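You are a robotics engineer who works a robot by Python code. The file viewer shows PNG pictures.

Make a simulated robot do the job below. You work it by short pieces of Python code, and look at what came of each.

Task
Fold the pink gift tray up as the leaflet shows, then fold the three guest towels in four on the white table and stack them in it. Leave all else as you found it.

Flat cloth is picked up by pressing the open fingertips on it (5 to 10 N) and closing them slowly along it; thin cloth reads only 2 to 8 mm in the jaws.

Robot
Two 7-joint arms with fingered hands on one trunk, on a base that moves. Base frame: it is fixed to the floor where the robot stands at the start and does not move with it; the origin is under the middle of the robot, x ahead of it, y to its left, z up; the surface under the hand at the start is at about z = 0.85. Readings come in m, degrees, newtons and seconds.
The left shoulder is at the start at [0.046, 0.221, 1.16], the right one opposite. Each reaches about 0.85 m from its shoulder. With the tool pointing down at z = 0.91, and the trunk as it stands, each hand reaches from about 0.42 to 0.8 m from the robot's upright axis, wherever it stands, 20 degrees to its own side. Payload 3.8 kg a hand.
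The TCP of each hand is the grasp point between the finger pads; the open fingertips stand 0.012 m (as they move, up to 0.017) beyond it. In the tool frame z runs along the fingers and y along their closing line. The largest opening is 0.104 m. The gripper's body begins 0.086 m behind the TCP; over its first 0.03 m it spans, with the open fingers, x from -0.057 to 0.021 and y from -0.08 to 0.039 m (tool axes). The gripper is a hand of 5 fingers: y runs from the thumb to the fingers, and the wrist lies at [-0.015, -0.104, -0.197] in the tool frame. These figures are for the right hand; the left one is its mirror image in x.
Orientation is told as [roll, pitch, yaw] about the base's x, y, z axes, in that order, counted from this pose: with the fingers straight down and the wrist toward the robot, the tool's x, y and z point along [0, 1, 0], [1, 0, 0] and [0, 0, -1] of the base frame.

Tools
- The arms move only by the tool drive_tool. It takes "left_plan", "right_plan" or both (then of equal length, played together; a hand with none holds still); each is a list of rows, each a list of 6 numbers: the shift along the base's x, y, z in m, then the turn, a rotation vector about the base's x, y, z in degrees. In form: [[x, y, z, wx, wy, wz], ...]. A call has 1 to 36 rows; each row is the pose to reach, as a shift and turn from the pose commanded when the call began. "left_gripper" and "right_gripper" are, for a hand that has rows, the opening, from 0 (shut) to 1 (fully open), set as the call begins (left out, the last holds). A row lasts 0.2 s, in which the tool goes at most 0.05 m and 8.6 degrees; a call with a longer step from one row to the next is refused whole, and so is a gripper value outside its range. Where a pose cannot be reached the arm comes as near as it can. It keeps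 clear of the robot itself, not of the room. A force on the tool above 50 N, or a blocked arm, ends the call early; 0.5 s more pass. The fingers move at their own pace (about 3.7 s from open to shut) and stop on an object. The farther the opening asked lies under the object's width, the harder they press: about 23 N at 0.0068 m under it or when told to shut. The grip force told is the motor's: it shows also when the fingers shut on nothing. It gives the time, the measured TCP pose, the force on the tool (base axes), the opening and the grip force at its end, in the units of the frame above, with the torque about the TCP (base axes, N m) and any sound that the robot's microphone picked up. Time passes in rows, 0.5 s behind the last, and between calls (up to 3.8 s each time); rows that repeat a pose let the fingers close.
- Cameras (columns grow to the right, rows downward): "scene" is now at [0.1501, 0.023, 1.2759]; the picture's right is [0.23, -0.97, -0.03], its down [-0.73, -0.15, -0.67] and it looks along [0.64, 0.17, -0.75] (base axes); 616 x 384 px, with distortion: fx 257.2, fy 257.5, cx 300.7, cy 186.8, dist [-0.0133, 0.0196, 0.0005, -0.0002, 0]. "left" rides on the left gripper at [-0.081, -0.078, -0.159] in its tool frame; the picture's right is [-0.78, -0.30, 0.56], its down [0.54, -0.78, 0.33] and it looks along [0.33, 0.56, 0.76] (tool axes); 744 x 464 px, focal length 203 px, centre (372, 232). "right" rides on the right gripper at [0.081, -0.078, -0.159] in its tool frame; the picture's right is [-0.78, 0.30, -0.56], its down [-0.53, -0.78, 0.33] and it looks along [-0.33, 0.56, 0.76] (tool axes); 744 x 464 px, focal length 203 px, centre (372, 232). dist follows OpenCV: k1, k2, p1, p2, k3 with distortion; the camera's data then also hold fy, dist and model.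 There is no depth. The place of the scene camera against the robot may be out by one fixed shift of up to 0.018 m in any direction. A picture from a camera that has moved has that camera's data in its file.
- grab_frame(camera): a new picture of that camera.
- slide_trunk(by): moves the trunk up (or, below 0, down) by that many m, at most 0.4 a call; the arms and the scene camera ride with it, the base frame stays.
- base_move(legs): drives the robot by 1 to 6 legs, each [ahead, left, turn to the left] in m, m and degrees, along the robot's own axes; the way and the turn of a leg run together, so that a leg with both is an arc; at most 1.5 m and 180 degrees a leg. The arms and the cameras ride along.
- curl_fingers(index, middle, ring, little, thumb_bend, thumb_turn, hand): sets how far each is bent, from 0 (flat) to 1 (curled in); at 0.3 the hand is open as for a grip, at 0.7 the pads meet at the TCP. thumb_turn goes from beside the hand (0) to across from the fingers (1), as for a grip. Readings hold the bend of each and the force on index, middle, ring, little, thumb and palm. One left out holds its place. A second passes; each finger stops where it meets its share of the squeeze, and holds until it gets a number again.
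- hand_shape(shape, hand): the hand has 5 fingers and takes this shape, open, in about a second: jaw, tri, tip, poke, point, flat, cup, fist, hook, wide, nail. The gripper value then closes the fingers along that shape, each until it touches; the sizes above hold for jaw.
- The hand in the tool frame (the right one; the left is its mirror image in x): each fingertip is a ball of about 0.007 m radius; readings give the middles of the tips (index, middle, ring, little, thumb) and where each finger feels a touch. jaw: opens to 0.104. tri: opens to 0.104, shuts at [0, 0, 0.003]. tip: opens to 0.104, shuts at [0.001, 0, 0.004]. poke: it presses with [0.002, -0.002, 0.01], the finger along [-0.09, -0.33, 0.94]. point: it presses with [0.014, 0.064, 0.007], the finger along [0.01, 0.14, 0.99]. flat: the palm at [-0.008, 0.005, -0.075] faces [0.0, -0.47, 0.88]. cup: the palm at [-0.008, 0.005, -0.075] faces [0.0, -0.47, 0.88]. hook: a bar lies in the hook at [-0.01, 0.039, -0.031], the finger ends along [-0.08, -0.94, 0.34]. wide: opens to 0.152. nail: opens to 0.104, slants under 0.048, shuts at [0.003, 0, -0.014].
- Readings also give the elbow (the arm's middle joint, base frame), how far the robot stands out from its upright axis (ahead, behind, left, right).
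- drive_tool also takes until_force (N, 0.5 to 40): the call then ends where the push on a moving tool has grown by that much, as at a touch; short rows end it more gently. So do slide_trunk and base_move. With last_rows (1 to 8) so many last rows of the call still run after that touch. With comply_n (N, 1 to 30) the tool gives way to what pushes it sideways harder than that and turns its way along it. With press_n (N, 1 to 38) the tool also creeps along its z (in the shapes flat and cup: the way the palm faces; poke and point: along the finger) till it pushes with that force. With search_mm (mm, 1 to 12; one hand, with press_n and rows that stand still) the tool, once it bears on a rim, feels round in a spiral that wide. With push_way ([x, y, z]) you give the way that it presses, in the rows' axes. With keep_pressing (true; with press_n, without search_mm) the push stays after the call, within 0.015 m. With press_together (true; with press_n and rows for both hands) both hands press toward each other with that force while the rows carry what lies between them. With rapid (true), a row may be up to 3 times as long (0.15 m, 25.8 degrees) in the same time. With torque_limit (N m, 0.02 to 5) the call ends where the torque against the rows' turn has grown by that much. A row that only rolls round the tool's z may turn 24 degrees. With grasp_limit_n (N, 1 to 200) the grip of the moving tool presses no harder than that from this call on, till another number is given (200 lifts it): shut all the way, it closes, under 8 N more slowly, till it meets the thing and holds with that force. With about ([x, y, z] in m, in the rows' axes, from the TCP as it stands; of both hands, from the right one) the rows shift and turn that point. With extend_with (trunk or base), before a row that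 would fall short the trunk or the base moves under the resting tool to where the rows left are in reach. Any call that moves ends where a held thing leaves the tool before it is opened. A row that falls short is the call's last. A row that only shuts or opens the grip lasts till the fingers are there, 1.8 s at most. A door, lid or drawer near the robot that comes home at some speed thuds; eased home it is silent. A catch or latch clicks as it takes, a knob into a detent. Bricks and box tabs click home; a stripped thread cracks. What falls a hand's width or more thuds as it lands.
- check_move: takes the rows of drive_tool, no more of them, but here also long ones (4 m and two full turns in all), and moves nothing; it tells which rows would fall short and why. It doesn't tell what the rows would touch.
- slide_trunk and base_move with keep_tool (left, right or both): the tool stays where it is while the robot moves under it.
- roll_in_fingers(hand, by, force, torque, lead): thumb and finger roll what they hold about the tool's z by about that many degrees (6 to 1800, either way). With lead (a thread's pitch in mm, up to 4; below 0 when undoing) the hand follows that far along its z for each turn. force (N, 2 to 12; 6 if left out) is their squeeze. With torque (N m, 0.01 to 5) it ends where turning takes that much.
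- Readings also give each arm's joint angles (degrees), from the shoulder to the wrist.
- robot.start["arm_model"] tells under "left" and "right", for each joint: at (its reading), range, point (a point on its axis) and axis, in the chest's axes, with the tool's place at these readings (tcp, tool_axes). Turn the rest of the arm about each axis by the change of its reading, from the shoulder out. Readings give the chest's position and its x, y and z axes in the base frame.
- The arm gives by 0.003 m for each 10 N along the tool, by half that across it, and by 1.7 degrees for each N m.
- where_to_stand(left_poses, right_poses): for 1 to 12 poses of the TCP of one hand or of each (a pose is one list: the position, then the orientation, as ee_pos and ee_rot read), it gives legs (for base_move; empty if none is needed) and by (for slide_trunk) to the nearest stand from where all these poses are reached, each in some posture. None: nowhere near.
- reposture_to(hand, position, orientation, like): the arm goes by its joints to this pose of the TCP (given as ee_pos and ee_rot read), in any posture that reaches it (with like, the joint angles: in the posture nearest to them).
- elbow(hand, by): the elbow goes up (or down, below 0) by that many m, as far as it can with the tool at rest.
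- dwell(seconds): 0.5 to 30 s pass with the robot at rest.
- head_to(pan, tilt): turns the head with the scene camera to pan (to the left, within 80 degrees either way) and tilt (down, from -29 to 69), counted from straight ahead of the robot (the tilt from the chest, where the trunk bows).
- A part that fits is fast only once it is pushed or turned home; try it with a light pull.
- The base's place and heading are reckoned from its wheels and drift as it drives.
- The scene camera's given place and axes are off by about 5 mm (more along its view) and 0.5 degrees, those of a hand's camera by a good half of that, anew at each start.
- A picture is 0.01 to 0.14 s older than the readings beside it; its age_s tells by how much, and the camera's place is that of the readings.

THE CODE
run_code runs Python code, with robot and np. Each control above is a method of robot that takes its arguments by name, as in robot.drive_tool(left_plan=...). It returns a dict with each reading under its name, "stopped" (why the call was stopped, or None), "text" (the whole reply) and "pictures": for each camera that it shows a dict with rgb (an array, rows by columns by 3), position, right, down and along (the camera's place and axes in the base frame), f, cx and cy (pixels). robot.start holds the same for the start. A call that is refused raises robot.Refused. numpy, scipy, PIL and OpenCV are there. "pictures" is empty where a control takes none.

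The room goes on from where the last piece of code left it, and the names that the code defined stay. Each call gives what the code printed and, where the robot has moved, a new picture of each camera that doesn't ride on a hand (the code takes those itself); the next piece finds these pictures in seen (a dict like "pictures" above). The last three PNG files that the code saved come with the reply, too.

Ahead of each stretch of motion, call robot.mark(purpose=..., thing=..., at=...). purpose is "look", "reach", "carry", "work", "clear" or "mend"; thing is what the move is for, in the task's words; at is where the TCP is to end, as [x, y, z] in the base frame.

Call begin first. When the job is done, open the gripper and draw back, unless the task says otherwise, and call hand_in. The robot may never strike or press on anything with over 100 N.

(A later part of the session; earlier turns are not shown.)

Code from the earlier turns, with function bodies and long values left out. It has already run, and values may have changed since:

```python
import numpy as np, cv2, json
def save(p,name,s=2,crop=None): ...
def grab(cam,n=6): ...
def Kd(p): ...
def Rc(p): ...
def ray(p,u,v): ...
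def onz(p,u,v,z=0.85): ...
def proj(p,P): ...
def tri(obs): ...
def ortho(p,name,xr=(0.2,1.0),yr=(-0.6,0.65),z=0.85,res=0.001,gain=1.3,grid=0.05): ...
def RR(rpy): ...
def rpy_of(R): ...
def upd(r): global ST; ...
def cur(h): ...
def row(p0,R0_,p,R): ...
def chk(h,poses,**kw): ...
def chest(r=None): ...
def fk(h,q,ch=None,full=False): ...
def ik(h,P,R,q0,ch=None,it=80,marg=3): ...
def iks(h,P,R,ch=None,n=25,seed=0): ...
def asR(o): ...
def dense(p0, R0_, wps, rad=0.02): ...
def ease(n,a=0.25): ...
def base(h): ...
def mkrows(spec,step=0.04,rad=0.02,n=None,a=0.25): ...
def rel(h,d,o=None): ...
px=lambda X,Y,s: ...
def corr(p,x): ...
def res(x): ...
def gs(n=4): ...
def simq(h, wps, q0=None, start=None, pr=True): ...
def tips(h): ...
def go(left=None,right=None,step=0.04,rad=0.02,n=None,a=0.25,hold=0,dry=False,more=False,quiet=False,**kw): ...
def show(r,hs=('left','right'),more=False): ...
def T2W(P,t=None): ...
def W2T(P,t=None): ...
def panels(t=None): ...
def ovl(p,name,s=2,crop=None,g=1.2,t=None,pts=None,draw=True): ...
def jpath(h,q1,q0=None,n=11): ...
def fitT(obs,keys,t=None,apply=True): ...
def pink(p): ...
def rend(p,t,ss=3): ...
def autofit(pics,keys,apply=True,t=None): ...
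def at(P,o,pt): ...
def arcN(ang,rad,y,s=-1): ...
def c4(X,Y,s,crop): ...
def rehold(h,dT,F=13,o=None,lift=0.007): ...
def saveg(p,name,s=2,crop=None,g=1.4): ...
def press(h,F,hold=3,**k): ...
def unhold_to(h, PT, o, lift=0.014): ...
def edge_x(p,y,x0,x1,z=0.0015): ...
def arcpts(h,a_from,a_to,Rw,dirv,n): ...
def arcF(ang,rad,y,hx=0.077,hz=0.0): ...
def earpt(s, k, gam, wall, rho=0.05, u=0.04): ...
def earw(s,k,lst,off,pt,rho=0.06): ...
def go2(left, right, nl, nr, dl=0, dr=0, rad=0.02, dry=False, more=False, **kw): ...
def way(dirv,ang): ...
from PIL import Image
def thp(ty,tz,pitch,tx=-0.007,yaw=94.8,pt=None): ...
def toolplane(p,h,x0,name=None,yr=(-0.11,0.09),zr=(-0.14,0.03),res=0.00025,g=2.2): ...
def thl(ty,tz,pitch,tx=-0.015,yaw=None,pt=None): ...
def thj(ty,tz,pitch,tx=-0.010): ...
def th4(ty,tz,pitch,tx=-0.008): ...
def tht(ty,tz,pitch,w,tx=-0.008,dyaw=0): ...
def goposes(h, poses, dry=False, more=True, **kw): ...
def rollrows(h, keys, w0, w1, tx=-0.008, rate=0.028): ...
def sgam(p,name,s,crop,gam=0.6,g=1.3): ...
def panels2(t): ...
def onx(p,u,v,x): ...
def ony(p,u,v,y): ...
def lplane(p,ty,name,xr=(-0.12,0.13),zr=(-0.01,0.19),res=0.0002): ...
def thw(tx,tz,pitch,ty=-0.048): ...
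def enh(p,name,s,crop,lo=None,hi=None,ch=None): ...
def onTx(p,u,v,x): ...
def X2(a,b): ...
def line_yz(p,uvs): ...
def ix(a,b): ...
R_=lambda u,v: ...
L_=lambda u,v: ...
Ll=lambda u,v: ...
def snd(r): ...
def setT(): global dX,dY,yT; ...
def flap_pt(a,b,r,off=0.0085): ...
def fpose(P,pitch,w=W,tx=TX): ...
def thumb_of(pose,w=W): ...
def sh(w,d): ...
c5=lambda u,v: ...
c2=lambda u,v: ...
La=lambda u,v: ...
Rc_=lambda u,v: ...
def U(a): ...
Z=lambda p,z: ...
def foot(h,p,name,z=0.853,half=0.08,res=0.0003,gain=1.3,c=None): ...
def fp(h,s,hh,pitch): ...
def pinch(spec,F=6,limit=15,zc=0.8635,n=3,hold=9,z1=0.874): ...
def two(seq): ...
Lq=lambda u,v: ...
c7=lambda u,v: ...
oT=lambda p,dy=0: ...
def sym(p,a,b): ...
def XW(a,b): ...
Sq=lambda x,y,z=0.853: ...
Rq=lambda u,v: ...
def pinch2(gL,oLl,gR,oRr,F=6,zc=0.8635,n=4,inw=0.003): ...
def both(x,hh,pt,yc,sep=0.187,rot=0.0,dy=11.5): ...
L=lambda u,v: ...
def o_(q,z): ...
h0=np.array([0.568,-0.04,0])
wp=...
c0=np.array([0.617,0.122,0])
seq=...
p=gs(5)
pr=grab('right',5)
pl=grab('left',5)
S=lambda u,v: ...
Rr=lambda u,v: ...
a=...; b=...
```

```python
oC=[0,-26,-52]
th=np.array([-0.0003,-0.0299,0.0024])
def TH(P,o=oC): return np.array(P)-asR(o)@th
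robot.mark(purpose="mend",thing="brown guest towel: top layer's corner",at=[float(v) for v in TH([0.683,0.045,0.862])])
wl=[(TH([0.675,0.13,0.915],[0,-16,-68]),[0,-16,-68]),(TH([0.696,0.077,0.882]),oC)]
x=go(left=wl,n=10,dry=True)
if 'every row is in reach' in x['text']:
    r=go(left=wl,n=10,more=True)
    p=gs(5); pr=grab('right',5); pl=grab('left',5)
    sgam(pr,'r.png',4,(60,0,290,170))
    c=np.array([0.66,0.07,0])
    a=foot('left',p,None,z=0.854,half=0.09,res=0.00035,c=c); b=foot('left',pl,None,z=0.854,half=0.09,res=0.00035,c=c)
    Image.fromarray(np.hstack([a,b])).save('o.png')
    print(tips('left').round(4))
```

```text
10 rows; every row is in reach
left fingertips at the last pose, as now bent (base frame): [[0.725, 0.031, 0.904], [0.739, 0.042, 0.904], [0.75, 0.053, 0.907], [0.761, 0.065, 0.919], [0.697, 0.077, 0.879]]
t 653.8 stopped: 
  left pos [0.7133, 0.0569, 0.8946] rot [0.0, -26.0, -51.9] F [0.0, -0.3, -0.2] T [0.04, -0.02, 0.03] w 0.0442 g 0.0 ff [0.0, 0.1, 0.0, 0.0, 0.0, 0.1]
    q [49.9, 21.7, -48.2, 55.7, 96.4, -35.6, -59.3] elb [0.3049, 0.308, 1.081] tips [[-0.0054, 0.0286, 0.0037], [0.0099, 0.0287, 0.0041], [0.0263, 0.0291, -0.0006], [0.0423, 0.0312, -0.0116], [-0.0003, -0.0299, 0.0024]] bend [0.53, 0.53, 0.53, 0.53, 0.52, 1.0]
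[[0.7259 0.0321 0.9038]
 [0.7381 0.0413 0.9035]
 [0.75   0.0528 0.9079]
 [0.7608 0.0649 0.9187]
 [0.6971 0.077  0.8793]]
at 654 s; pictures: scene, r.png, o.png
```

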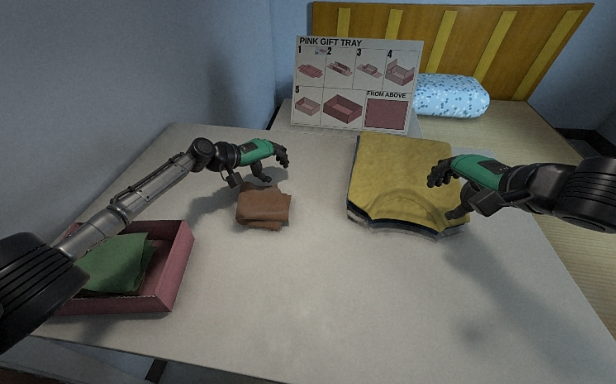

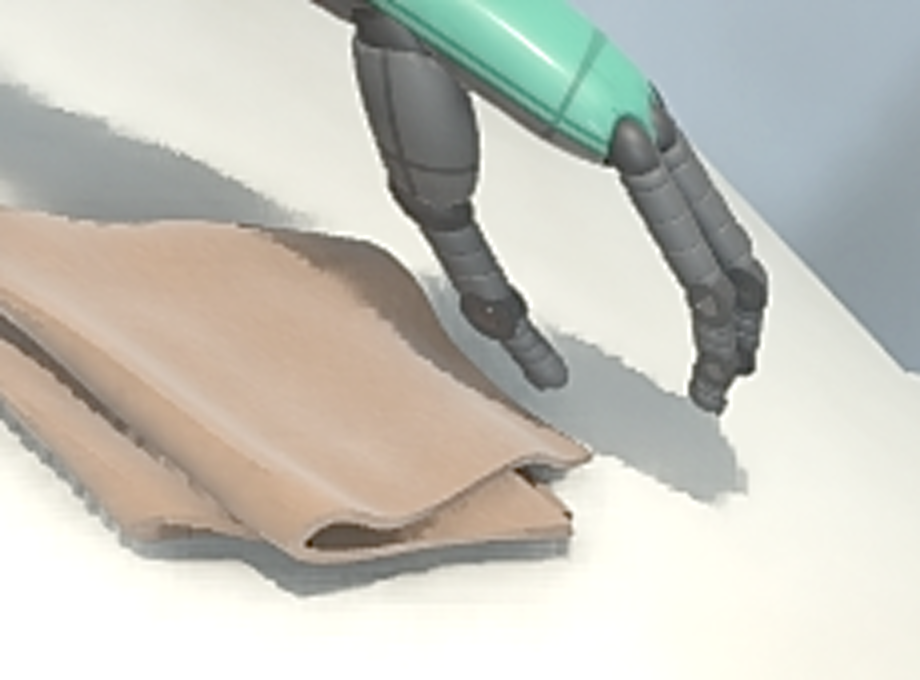

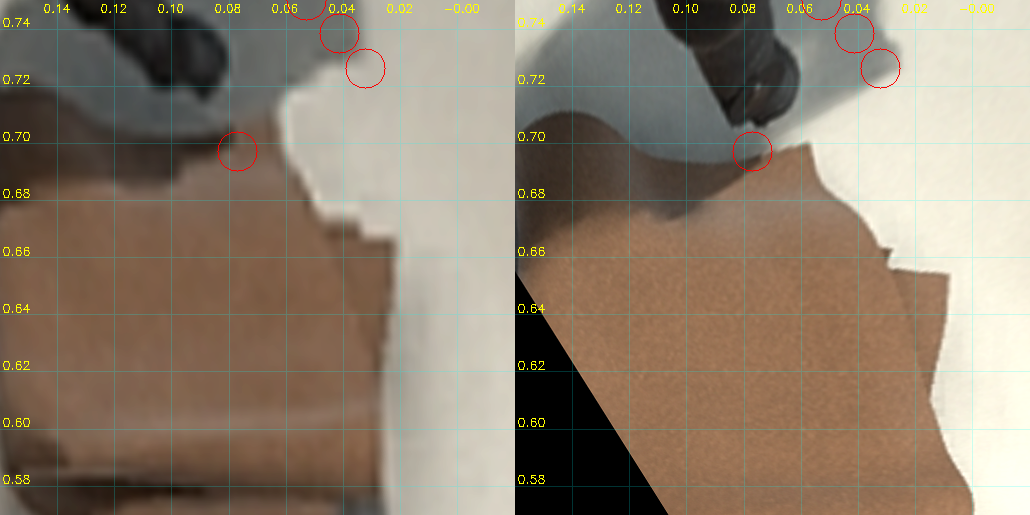

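```python
go(left=[(TH([0.691,0.067,0.872]),oC),(TH([0.690,0.066,0.8635]),oC)],n=3,rad=0.004,quiet=True)
r=go(left=[rel('left',[0,0,0])],n=1,hold=2,press_n=3,push_way=[0,0,-1],more=True)
print(tips('left')[4].round(4))
r=go(left=[rel('left',[-0.020,-0.027,0])],n=7,press_n=3,push_way=[0,0,-1],more=True)
p=gs(5); pr=grab('right',5); pl=grab('left',5)
sgam(pr,'r.png',4,(20,0,270,170))
c=np.array([0.62,0.07,0])
a=foot('left',p,None,z=0.858,half=0.11,res=0.0004,c=c); b=foot('left',pl,None,z=0.858,half=0.11,res=0.0004,c=c)
Image.fromarray(np.hstack([a,b])).save('o.png')
print(tips('left')[4].round(4))
```

```text
t 656.0 stopped: 
  left pos [0.7068, 0.0465, 0.8768] rot [0.1, -25.9, -52.0] F [0.0, 0.4, 3.7] T [0.1, 0.04, 0.01] w 0.0429 g 0.1 ff [0.1, 0.0, 0.0, 0.0, 0.0, 0.1]
    q [48.3, 20.0, -48.1, 54.5, 96.1, -34.3, -61.1] elb [0.302, 0.3, 1.0739] tips [[-0.0054, 0.0286, 0.0037], [0.0099, 0.0287, 0.0041], [0.0263, 0.0291, -0.0006], [0.0423, 0.0312, -0.0116], [-0.0001, -0.0288, 0.0031]] bend [0.53, 0.53, 0.53, 0.53, 0.55, 1.0]
  * left_mean force [-0.23, 0.4, 2.98]
  * right_mean force [-0.41, 0.46, -0.2]
[0.6916 0.0658 0.8614]
t 657.7 stopped: 
  left pos [0.6878, 0.0197, 0.8779] rot [0.4, -25.8, -52.1] F [0.8, 1.0, 4.0] T [0.14, 0.05, -0.02] w 0.0442 g 0.1 ff [0.0, 0.1, 0.0, 0.0, 0.0, 0.1]
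    q [46.7, 21.6, -51.8, 62.2, 89.7, -30.1, -51.3] elb [0.2939, 0.3071, 1.068] tips [[-0.0054, 0.0286, 0.0037], [0.0099, 0.0287, 0.0041], [0.0263, 0.0291, -0.0006], [0.0423, 0.0312, -0.0116], [0.0002, -0.03, 0.0032]] bend [0.53, 0.53, 0.53, 0.53, 0.53, 1.0]
[0.6722 0.0401 0.862 ]
at 658 s; pictures: scene, r.png, o.png
```

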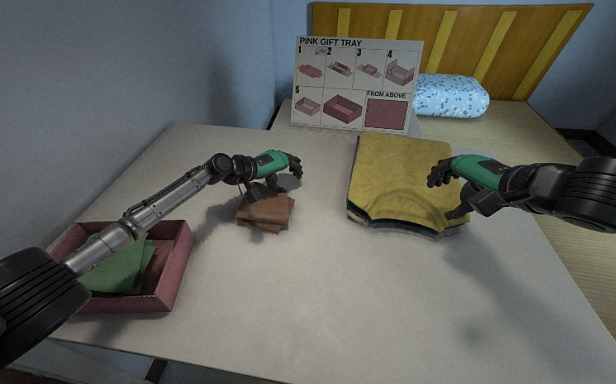

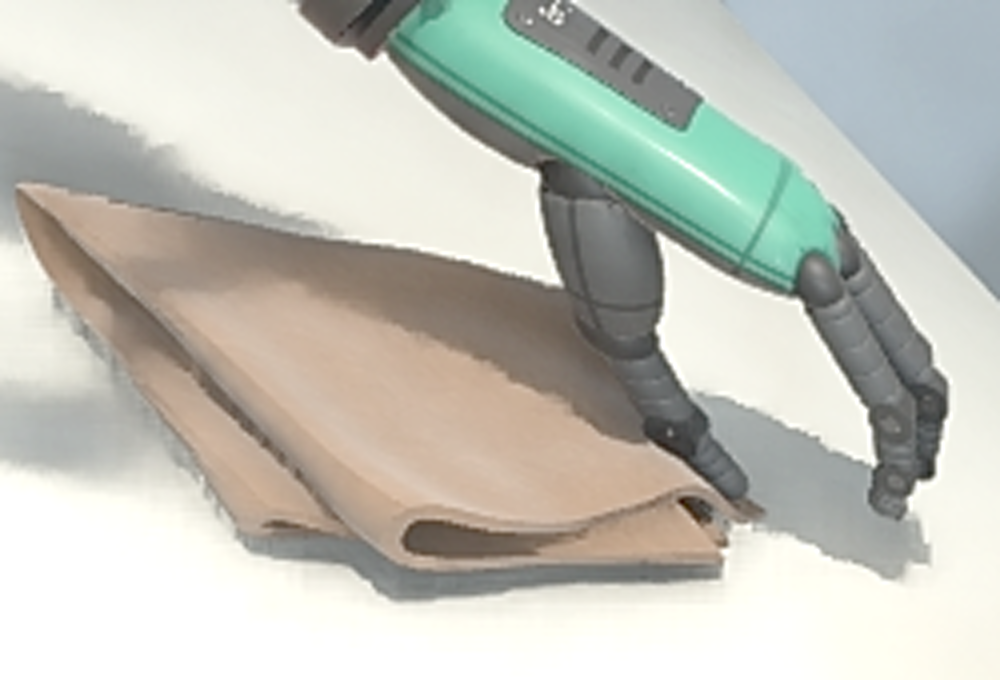

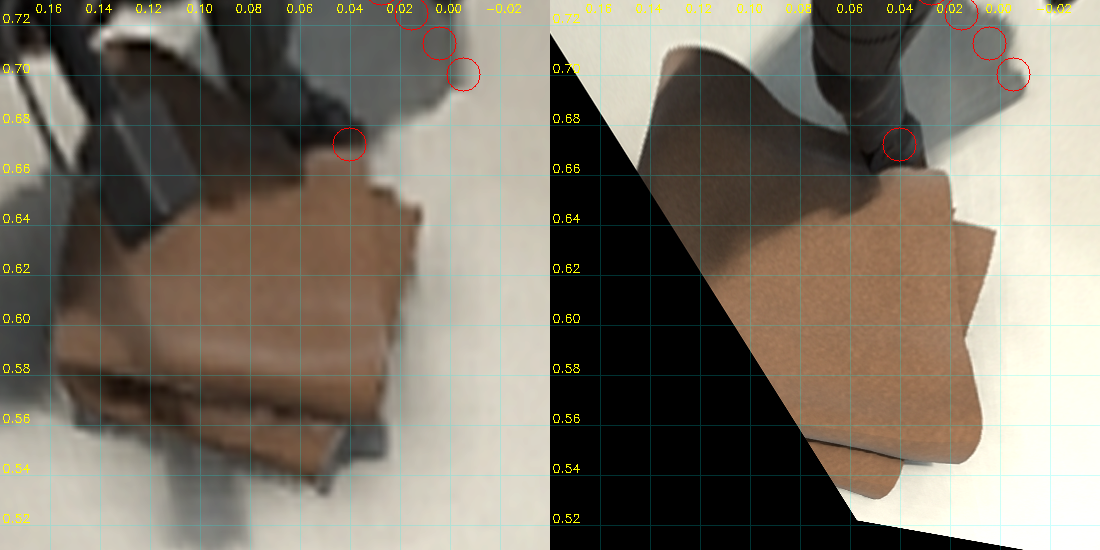

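```python
robot.mark(purpose="mend",thing="brown guest towel: line up the top layer",at=[float(v) for v in TH([0.54,0.032,0.869])])
t0=tips('left')[4]
wl=[(TH([t0[0]+0.004,t0[1],0.89]),oC),(TH([0.63,0.038,0.905]),oC),(TH([0.585,0.036,0.893]),oC)]
r=go(left=wl,n=8,rad=0.012,more=True)
p=gs(5); pr=grab('right',5); pl=grab('left',5)
sgam(pr,'r.png',4,(20,0,270,170))
c=np.array([0.61,0.06,0])
a=foot('left',p,None,z=0.862,half=0.11,res=0.0004,c=c); b=foot('left',pl,None,z=0.862,half=0.11,res=0.0004,c=c)
Image.fromarray(np.hstack([a,b])).save('o.png')
sgam(pl,'l.png',4,(330,140,560,370))
print(tips('left')[4].round(4))
```

```text
t 659.7 stopped: 
  left pos [0.6013, 0.0154, 0.9076] rot [0.3, -26.1, -52.0] F [0.2, -0.5, -0.2] T [0.06, 0.0, 0.01] w 0.0445 g 0.0 ff [0.0, 0.1, 0.0, 0.0, 0.0, 0.0]
    q [38.8, 36.5, -54.8, 92.6, 66.1, -26.9, -19.1] elb [0.247, 0.3749, 1.0649] tips [[-0.0054, 0.0286, 0.0037], [0.0099, 0.0287, 0.0041], [0.0263, 0.0291, -0.0006], [0.0423, 0.0312, -0.0116], [0.0002, -0.03, 0.0032]] bend [0.53, 0.53, 0.53, 0.53, 0.53, 1.0]
[0.5858 0.0357 0.8915]
at 660 s; pictures: scene, r.png, o.png, l.png
```

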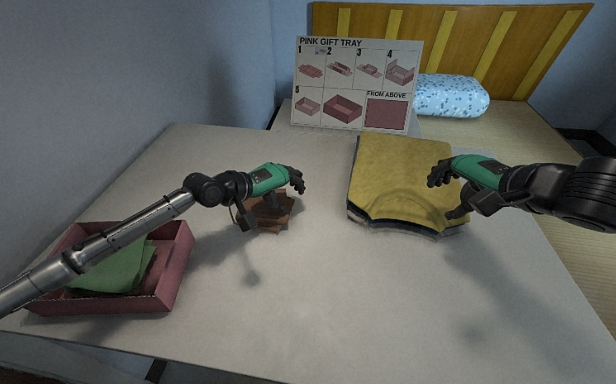

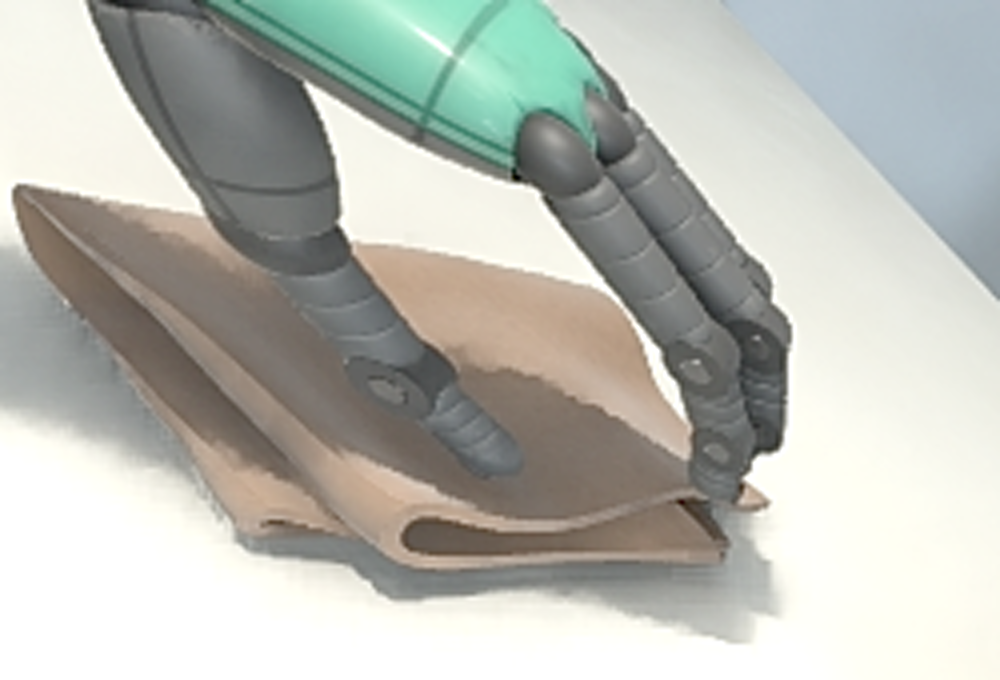

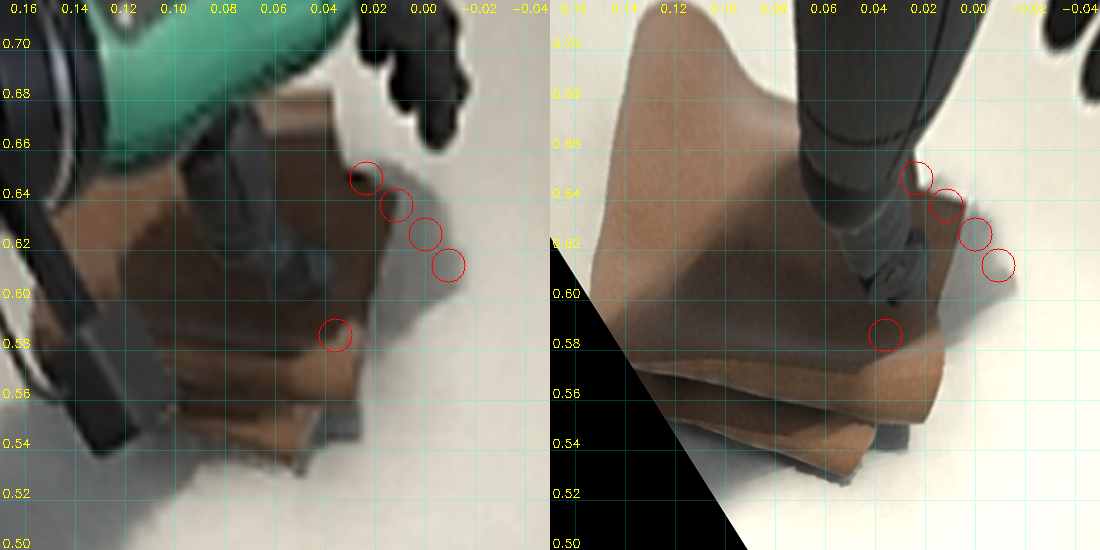

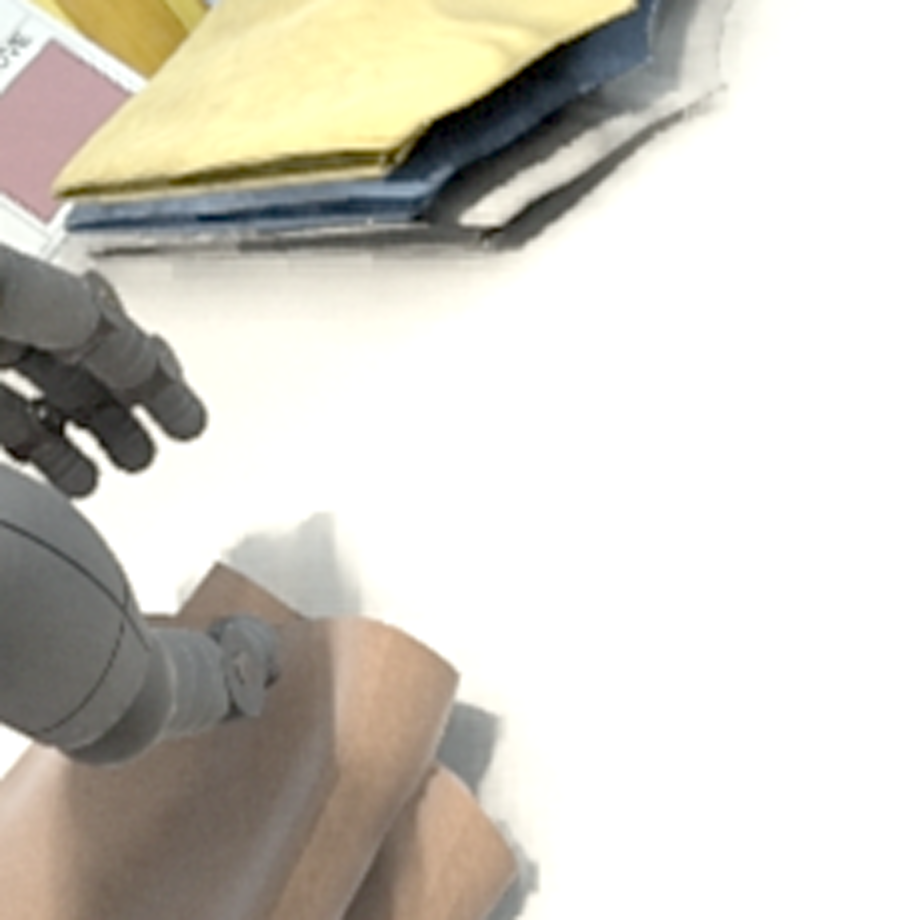

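```python
wl=[(TH([0.579,0.033,0.872]),oC),(TH([0.570,0.032,0.8705]),oC),(TH([0.546,0.028,0.8705]),oC)]
r=go(left=wl,n=9,rad=0.004,a=0.15,more=True)
p=gs(5); pr=grab('right',5); pl=grab('left',5)
sgam(pr,'r.png',4,(0,0,250,170))
c=np.array([0.61,0.06,0])
a=foot('left',p,None,z=0.862,half=0.11,res=0.0004,c=c); b=foot('left',pl,None,z=0.862,half=0.11,res=0.0004,c=c)
Image.fromarray(np.hstack([a,b])).save('o.png')
print(tips('left')[4].round(4))
```

```text
t 662.0 stopped: 
  left pos [0.5636, 0.0079, 0.8872] rot [0.4, -26.2, -52.0] F [1.7, -0.5, 4.1] T [0.13, 0.03, -0.01] w 0.0442 g 0.1 ff [0.0, 0.0, 0.0, 0.1, 0.1, 0.0]
    q [31.9, 37.7, -53.7, 98.5, 56.5, -25.3, -13.0] elb [0.2221, 0.3811, 1.0512] tips [[-0.0054, 0.0286, 0.0037], [0.0099, 0.0287, 0.0041], [0.0263, 0.0291, -0.0006], [0.0423, 0.0312, -0.0116], [0.0001, -0.0291, 0.0033]] bend [0.53, 0.53, 0.53, 0.53, 0.53, 1.0]
[0.5485 0.0274 0.8714]
at 662 s; pictures: scene, r.png, o.png
```

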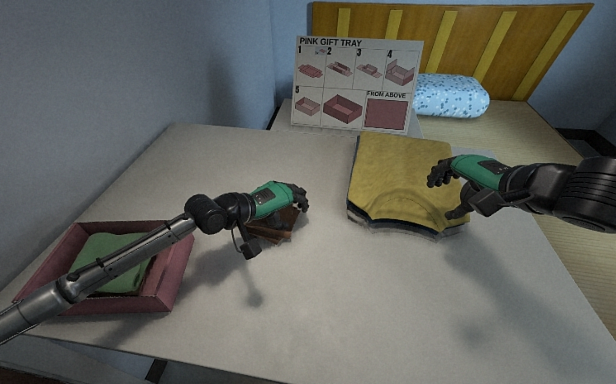

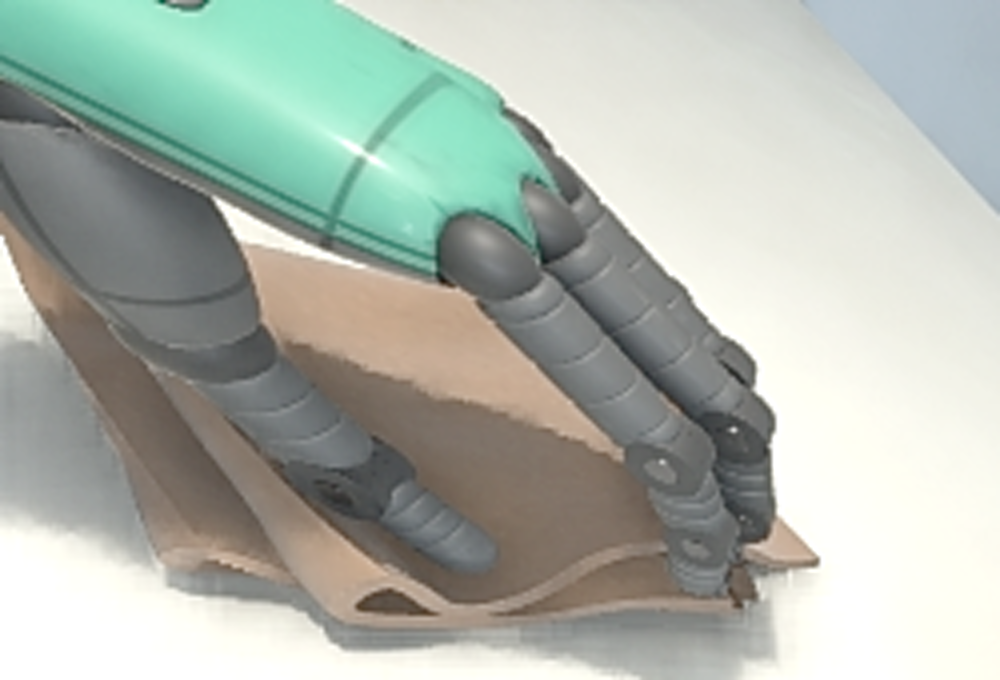

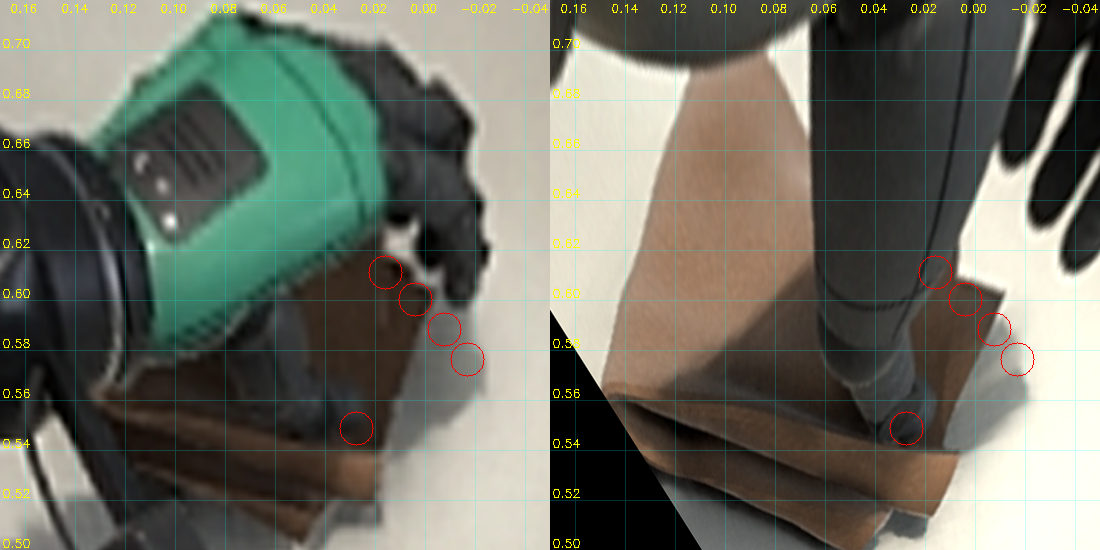

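```python
Rr=lambda u,v:((u+0.5)/4-0.5,(v+0.5)/4-0.5)
for nm,uv,z in [('top',(818,561),0.853),('2nd',(738,603),0.861),('bot',(757,598),0.853),('botloop',(168,566),0.854),('toploop',(335,615),0.858)]:
    print(nm,onz(pr,*Rr(*uv),z).round(3))
sgam(pr,'r.png',10,(140,110,220,165))
sgam(pl,'l.png',3,(300,140,600,464))
```

```text
top [0.651 0.006 0.853]
2nd [ 0.604 -0.009  0.861]
bot [ 0.618 -0.003  0.853]
botloop [0.51  0.043 0.854]
toploop [0.522 0.017 0.858]
at 662 s; pictures: r.png, l.png
```

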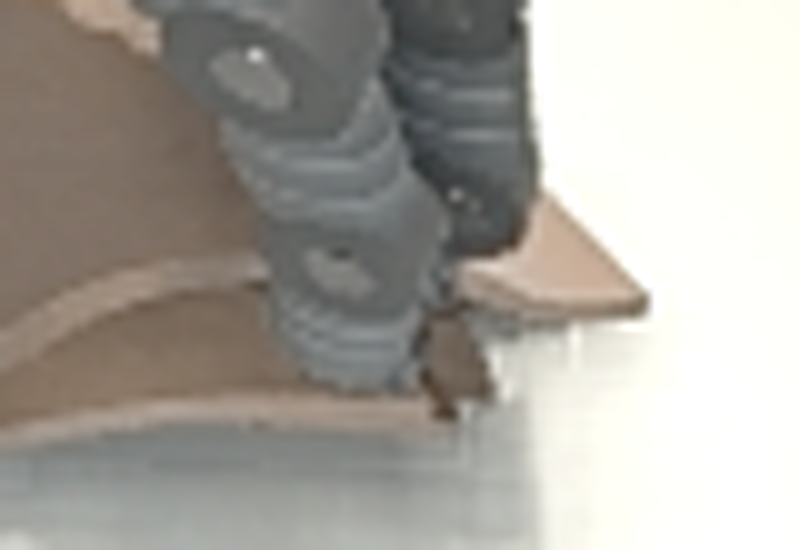

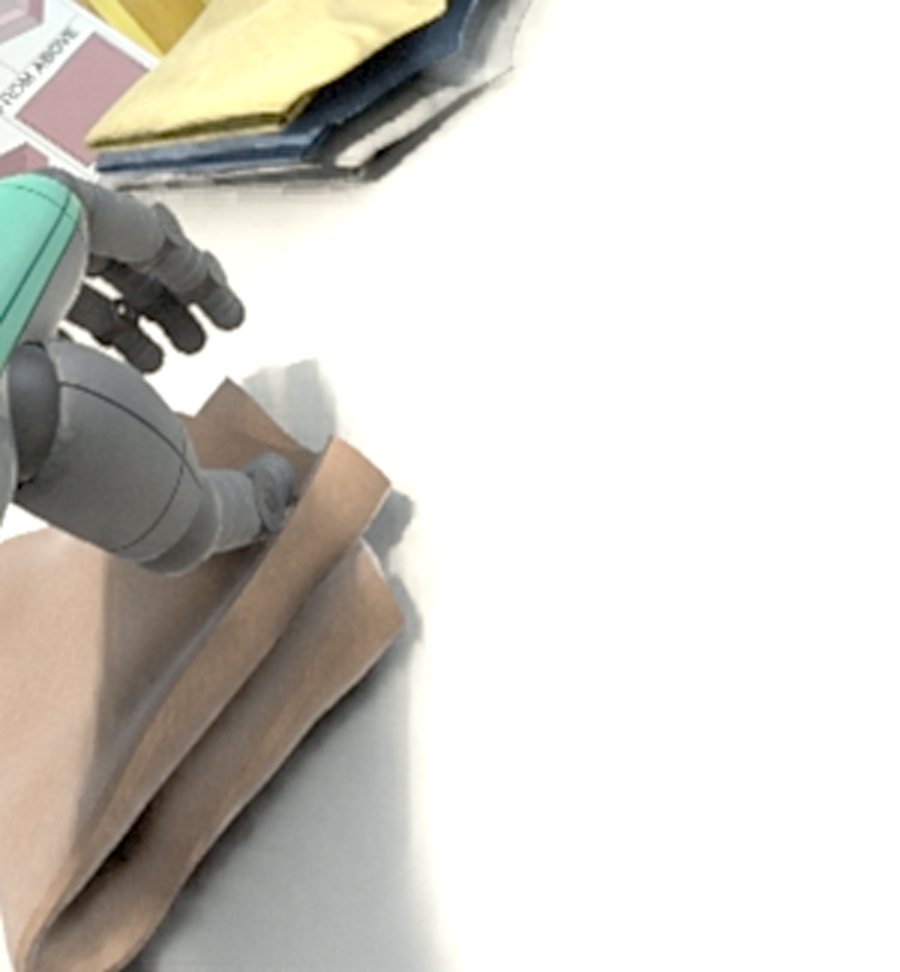

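```python
oP=[0,-0.5,53]; gP=np.array([0.657,0.038,0])
robot.mark(purpose="mend",thing="brown guest towel: top layer's corner",at=[0.657,0.038,0.864])
t0=tips('left')[4]
wl=[(TH([t0[0],t0[1]+0.004,0.905]),oC),(np.array([0.585,0.13,0.95]),[0,-14,-78]),(np.array([0.60,0.225,0.96]),[0,-6,-95])]
wr=[(np.array([0.60,-0.08,0.985]),[0,-8,32]),(Z(gP+[-0.004,-0.01,0],0.925),[0,-1,51]),(Z(gP,0.897),oP)]
x=go2(wl,wr,nl=11,nr=14,dr=4,rad=0.025,dry=True)
if 'every row is in reach' in x['text']:
    r=go2(wl,wr,nl=11,nr=14,dr=4,rad=0.025,more=True,right_gripper=0.33)
    p=gs(5); pr=grab('right',5); pl=grab('left',5)
    c=np.array([0.61,0.06,0])
    a=foot('right',p,None,z=0.855,half=0.11,res=0.0004,c=c); b=foot('right',pr,None,z=0.855,half=0.11,res=0.0004,c=c)
    Image.fromarray(np.hstack([a,b])).save('o.png')
    sgam(pr,'r.png',3,(150,130,480,464))
    sgam(pl,'l.png',3,(270,60,540,330))
```

```text
max step 0.029 5.7
max step 0.031 4.7
every row is in reach
left fingertips at the last pose, as now bent (base frame): [[0.592, 0.196, 0.959], [0.609, 0.195, 0.959], [0.625, 0.194, 0.963], [0.641, 0.192, 0.975], [0.604, 0.253, 0.954]]
right fingertips at the last pose, as now bent (base frame): [[0.672, 0.07, 0.891], [0.686, 0.06, 0.891], [0.699, 0.051, 0.895], [0.713, 0.043, 0.907], [0.636, 0.011, 0.891]]
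t 665.9 stopped: 
  left pos [0.6006, 0.2252, 0.9594] rot [0.2, -5.9, -94.9] F [0.2, -0.2, -0.4] T [0.02, 0.02, -0.01] w 0.0437 g 0.0 ff [0.0, 0.0, 0.0, 0.0, 0.0, 0.0]
    q [61.9, 40.6, -53.6, 60.7, 105.4, -85.7, -83.7] elb [0.2991, 0.3929, 1.151] tips [[-0.0054, 0.0286, 0.0037], [0.0099, 0.0287, 0.0041], [0.0263, 0.0291, -0.0006], [0.0423, 0.0312, -0.0116], [-0.0002, -0.0295, 0.0035]] bend [0.53, 0.53, 0.53, 0.53, 0.54, 1.0]
  right pos [0.6564, 0.0388, 0.8944] rot [0.1, -0.7, 53.2] F [-0.3, 0.5, 0.0] T [-0.06, -0.04, -0.04] w 0.0333 g 0.1 ff [0.0, 0.0, 0.0, 0.1, 0.1, 0.1]
    q [62.3, 11.4, -66.2, 58.3, 65.8, -51.1, -15.5] elb [0.342, -0.253, 1.1201] tips [[0.0057, 0.0242, 0.0038], [-0.0117, 0.0243, 0.0048], [-0.0268, 0.0253, -0.0003], [-0.0418, 0.0267, -0.0123], [0.0001, -0.0251, 0.0032]] bend [0.57, 0.57, 0.57, 0.57, 0.58, 1.0]
at 666 s; pictures: scene, o.png, r.png, l.png
```

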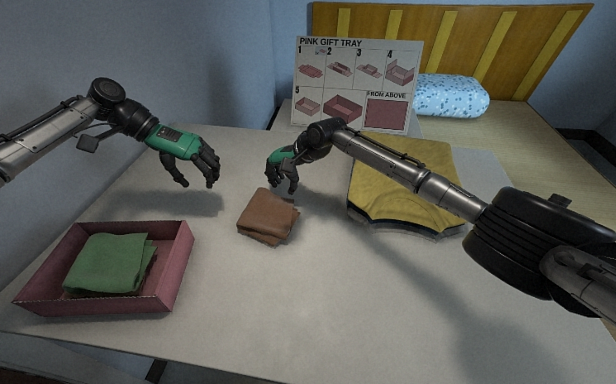

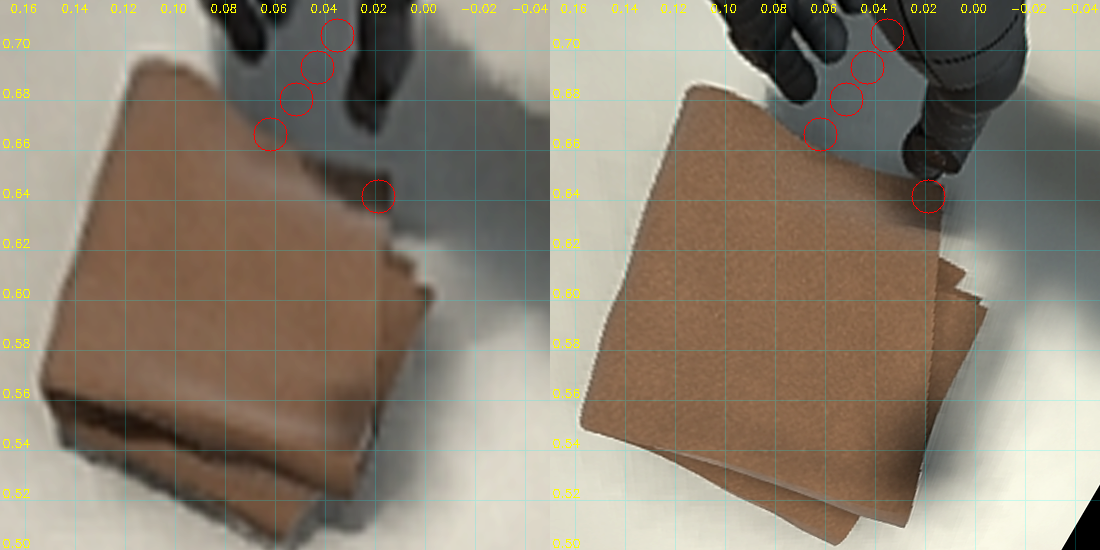

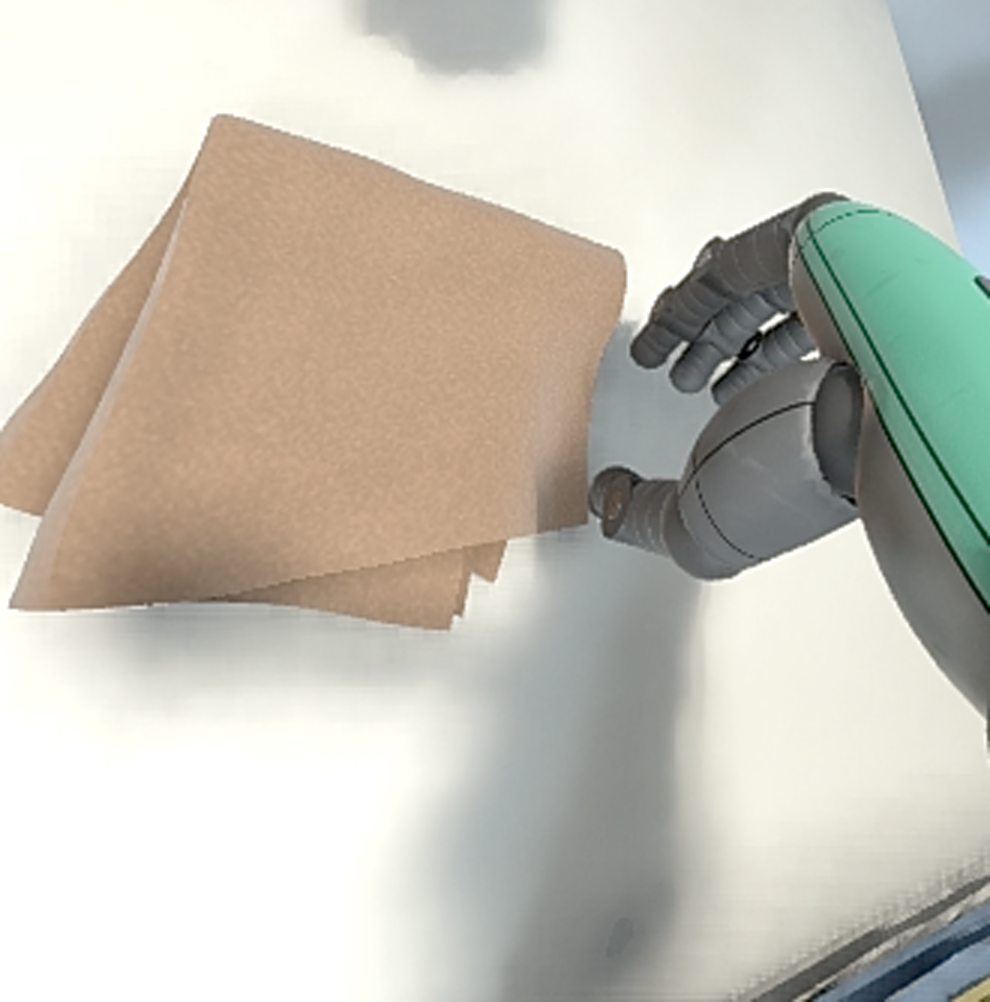

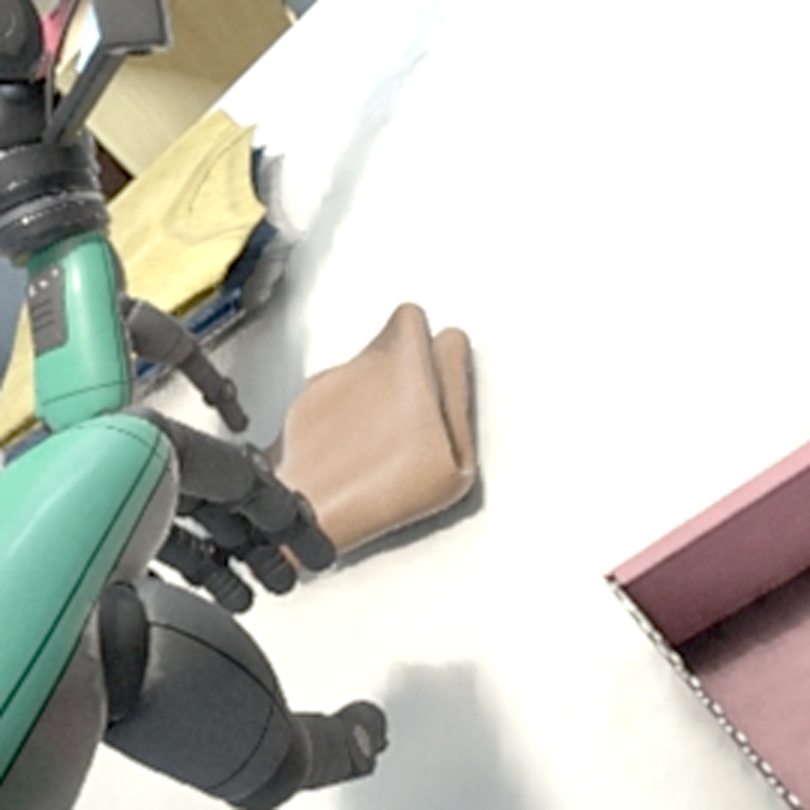

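```python
oP=[0,-0.5,66]; gP=np.array([0.648,0.0435,0]); e_=U(66)[0]
go(right=[(Z(gP,0.878),oP),(Z(gP,0.8635),oP)],n=5,rad=0.005,quiet=True)
go(right=[rel('right',[0,0,0])],n=1,hold=1,press_n=6,more=True)
r=go(right=[rel('right',0.011*e_)],n=6,a=0.1,hold=1,press_n=6,grasp_limit_n=15,right_gripper=0,more=True)
p=gs(5); pr=grab('right',5); pl=grab('left',5)
c=np.array([0.61,0.06,0])
a=foot('right',p,None,z=0.855,half=0.11,res=0.0004,c=c); b=foot('right',pr,None,z=0.855,half=0.11,res=0.0004,c=c)
Image.fromarray(np.hstack([a,b])).save('o.png')
sgam(pr,'r.png',3,(130,130,460,420))
```

```text
t 668.3 stopped: 
  right pos [0.6478, 0.0453, 0.8627] rot [0.2, -0.9, 66.0] F [-1.8, 0.0, 5.3] T [0.01, -0.05, -0.01] w 0.0356 g 0.0 ff [0.0, 0.0, 0.0, 0.0, 0.0, 0.0]
    q [60.8, 6.3, -63.4, 47.0, 75.9, -52.1, -40.0] elb [0.341, -0.2271, 1.114] tips [[0.0053, 0.0226, 0.004], [-0.0117, 0.0243, 0.0048], [-0.0268, 0.0253, -0.0003], [-0.0418, 0.0267, -0.0123], [0.0001, -0.0251, 0.0032]] bend [0.58, 0.57, 0.57, 0.57, 0.56, 1.0]
  * left_mean force [0.16, -0.49, -0.34]
  * right_mean force [-1.35, -0.19, 5.24]
t 670.2 stopped: 
  right pos [0.6529, 0.0566, 0.8637] rot [0.2, -1.0, 65.9] F [0.4, 1.1, 6.0] T [-0.01, -0.04, -0.05] w 0.0 g 14.9 ff [0.1, 0.0, 0.0, 0.1, 0.0, 0.0]
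    q [61.9, 3.2, -63.0, 42.6, 76.2, -51.7, -41.4] elb [0.3428, -0.2109, 1.119] tips [[0.0054, 0.0047, 0.0046], [-0.0104, 0.0027, 0.0058], [-0.0267, 0.0003, 0.0019], [-0.0429, 0.002, -0.0124], [-0.0014, -0.0144, 0.0037]] bend [0.69, 0.7, 0.71, 0.72, 0.7, 1.0]
at 670 s; pictures: scene, o.png, r.png
```

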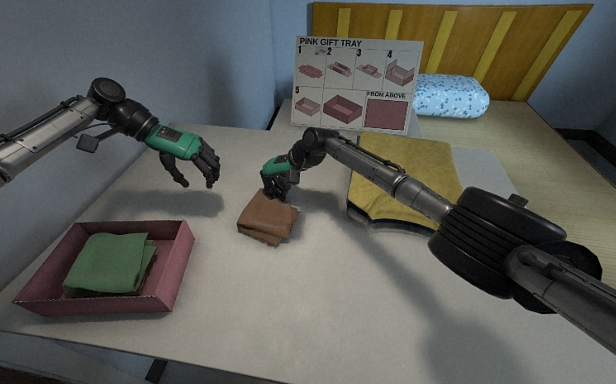

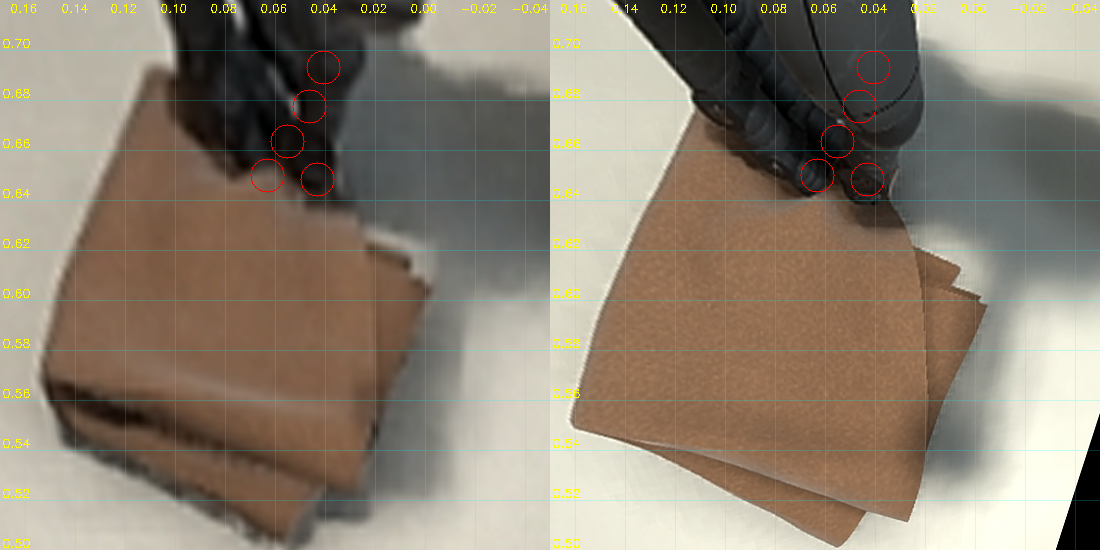

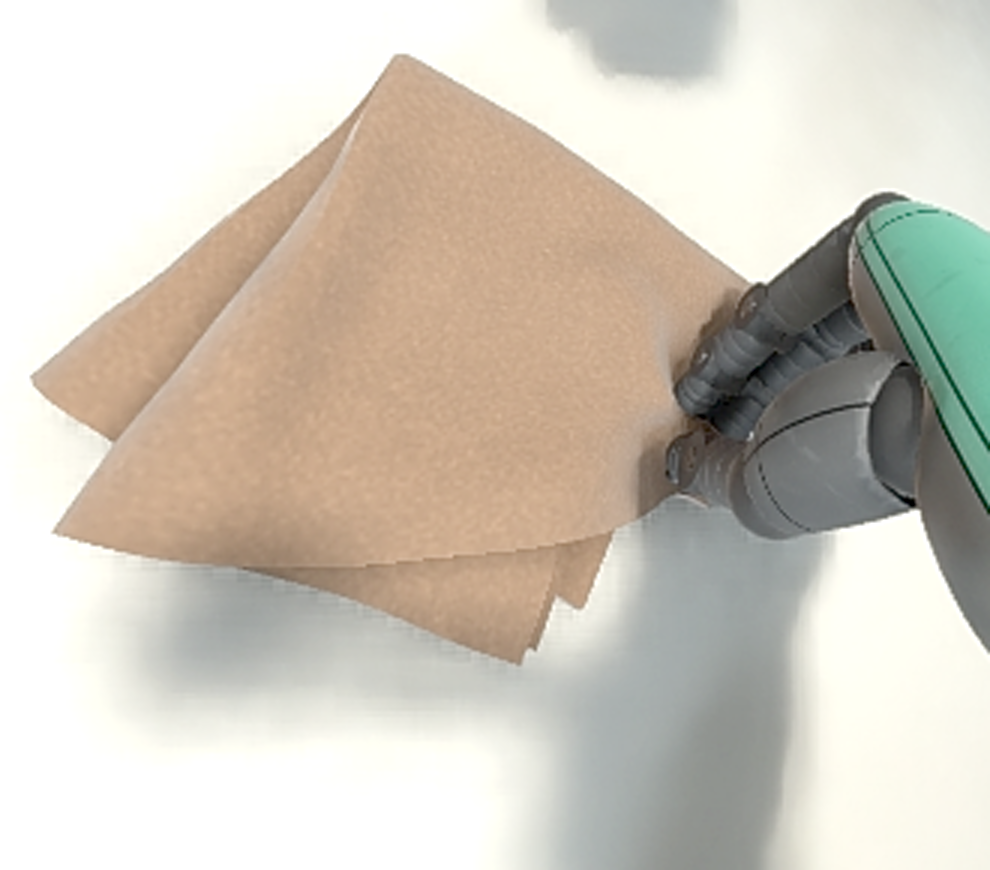

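```python
c=np.array([0.6525,0.055,0])
wr=[(c+[-0.003,0,0.893],[0,-0.5,65]),(c+[-0.018,-0.008,0.897],[0,-0.5,59]),(c+[-0.029,-0.016,0.888],[0,-0.5,54])]
r=go(right=wr,n=8,rad=0.008,more=True)
p=gs(5); pr=grab('right',5); pl=grab('left',5)
c=np.array([0.61,0.06,0])
a=foot('right',p,None,z=0.86,half=0.11,res=0.0004,c=c); b=foot('right',pr,None,z=0.86,half=0.11,res=0.0004,c=c)
Image.fromarray(np.hstack([a,b])).save('o.png')
sgam(pr,'r.png',3,(130,130,460,420))
sgam(p,'s.png',8,(215,165,325,255))
```

```text
t 672.4 stopped: 
  right pos [0.6231, 0.0396, 0.8855] rot [0.1, -0.7, 54.1] F [-0.1, 0.5, 0.0] T [-0.05, -0.03, -0.01] w 0.0 g 15.2 ff [0.0, 0.0, 0.1, 0.0, 0.0, 0.0]
    q [58.1, 16.0, -66.2, 69.3, 61.0, -51.8, -9.9] elb [0.329, -0.2761, 1.1039] tips [[0.0054, 0.0063, 0.0051], [-0.0116, 0.0032, 0.0055], [-0.0267, 0.0003, 0.0019], [-0.0429, 0.002, -0.0124], [-0.0013, -0.0103, 0.0043]] bend [0.69, 0.7, 0.72, 0.72, 0.69, 1.0]
at 672 s; pictures: scene, o.png, r.png, s.png
```

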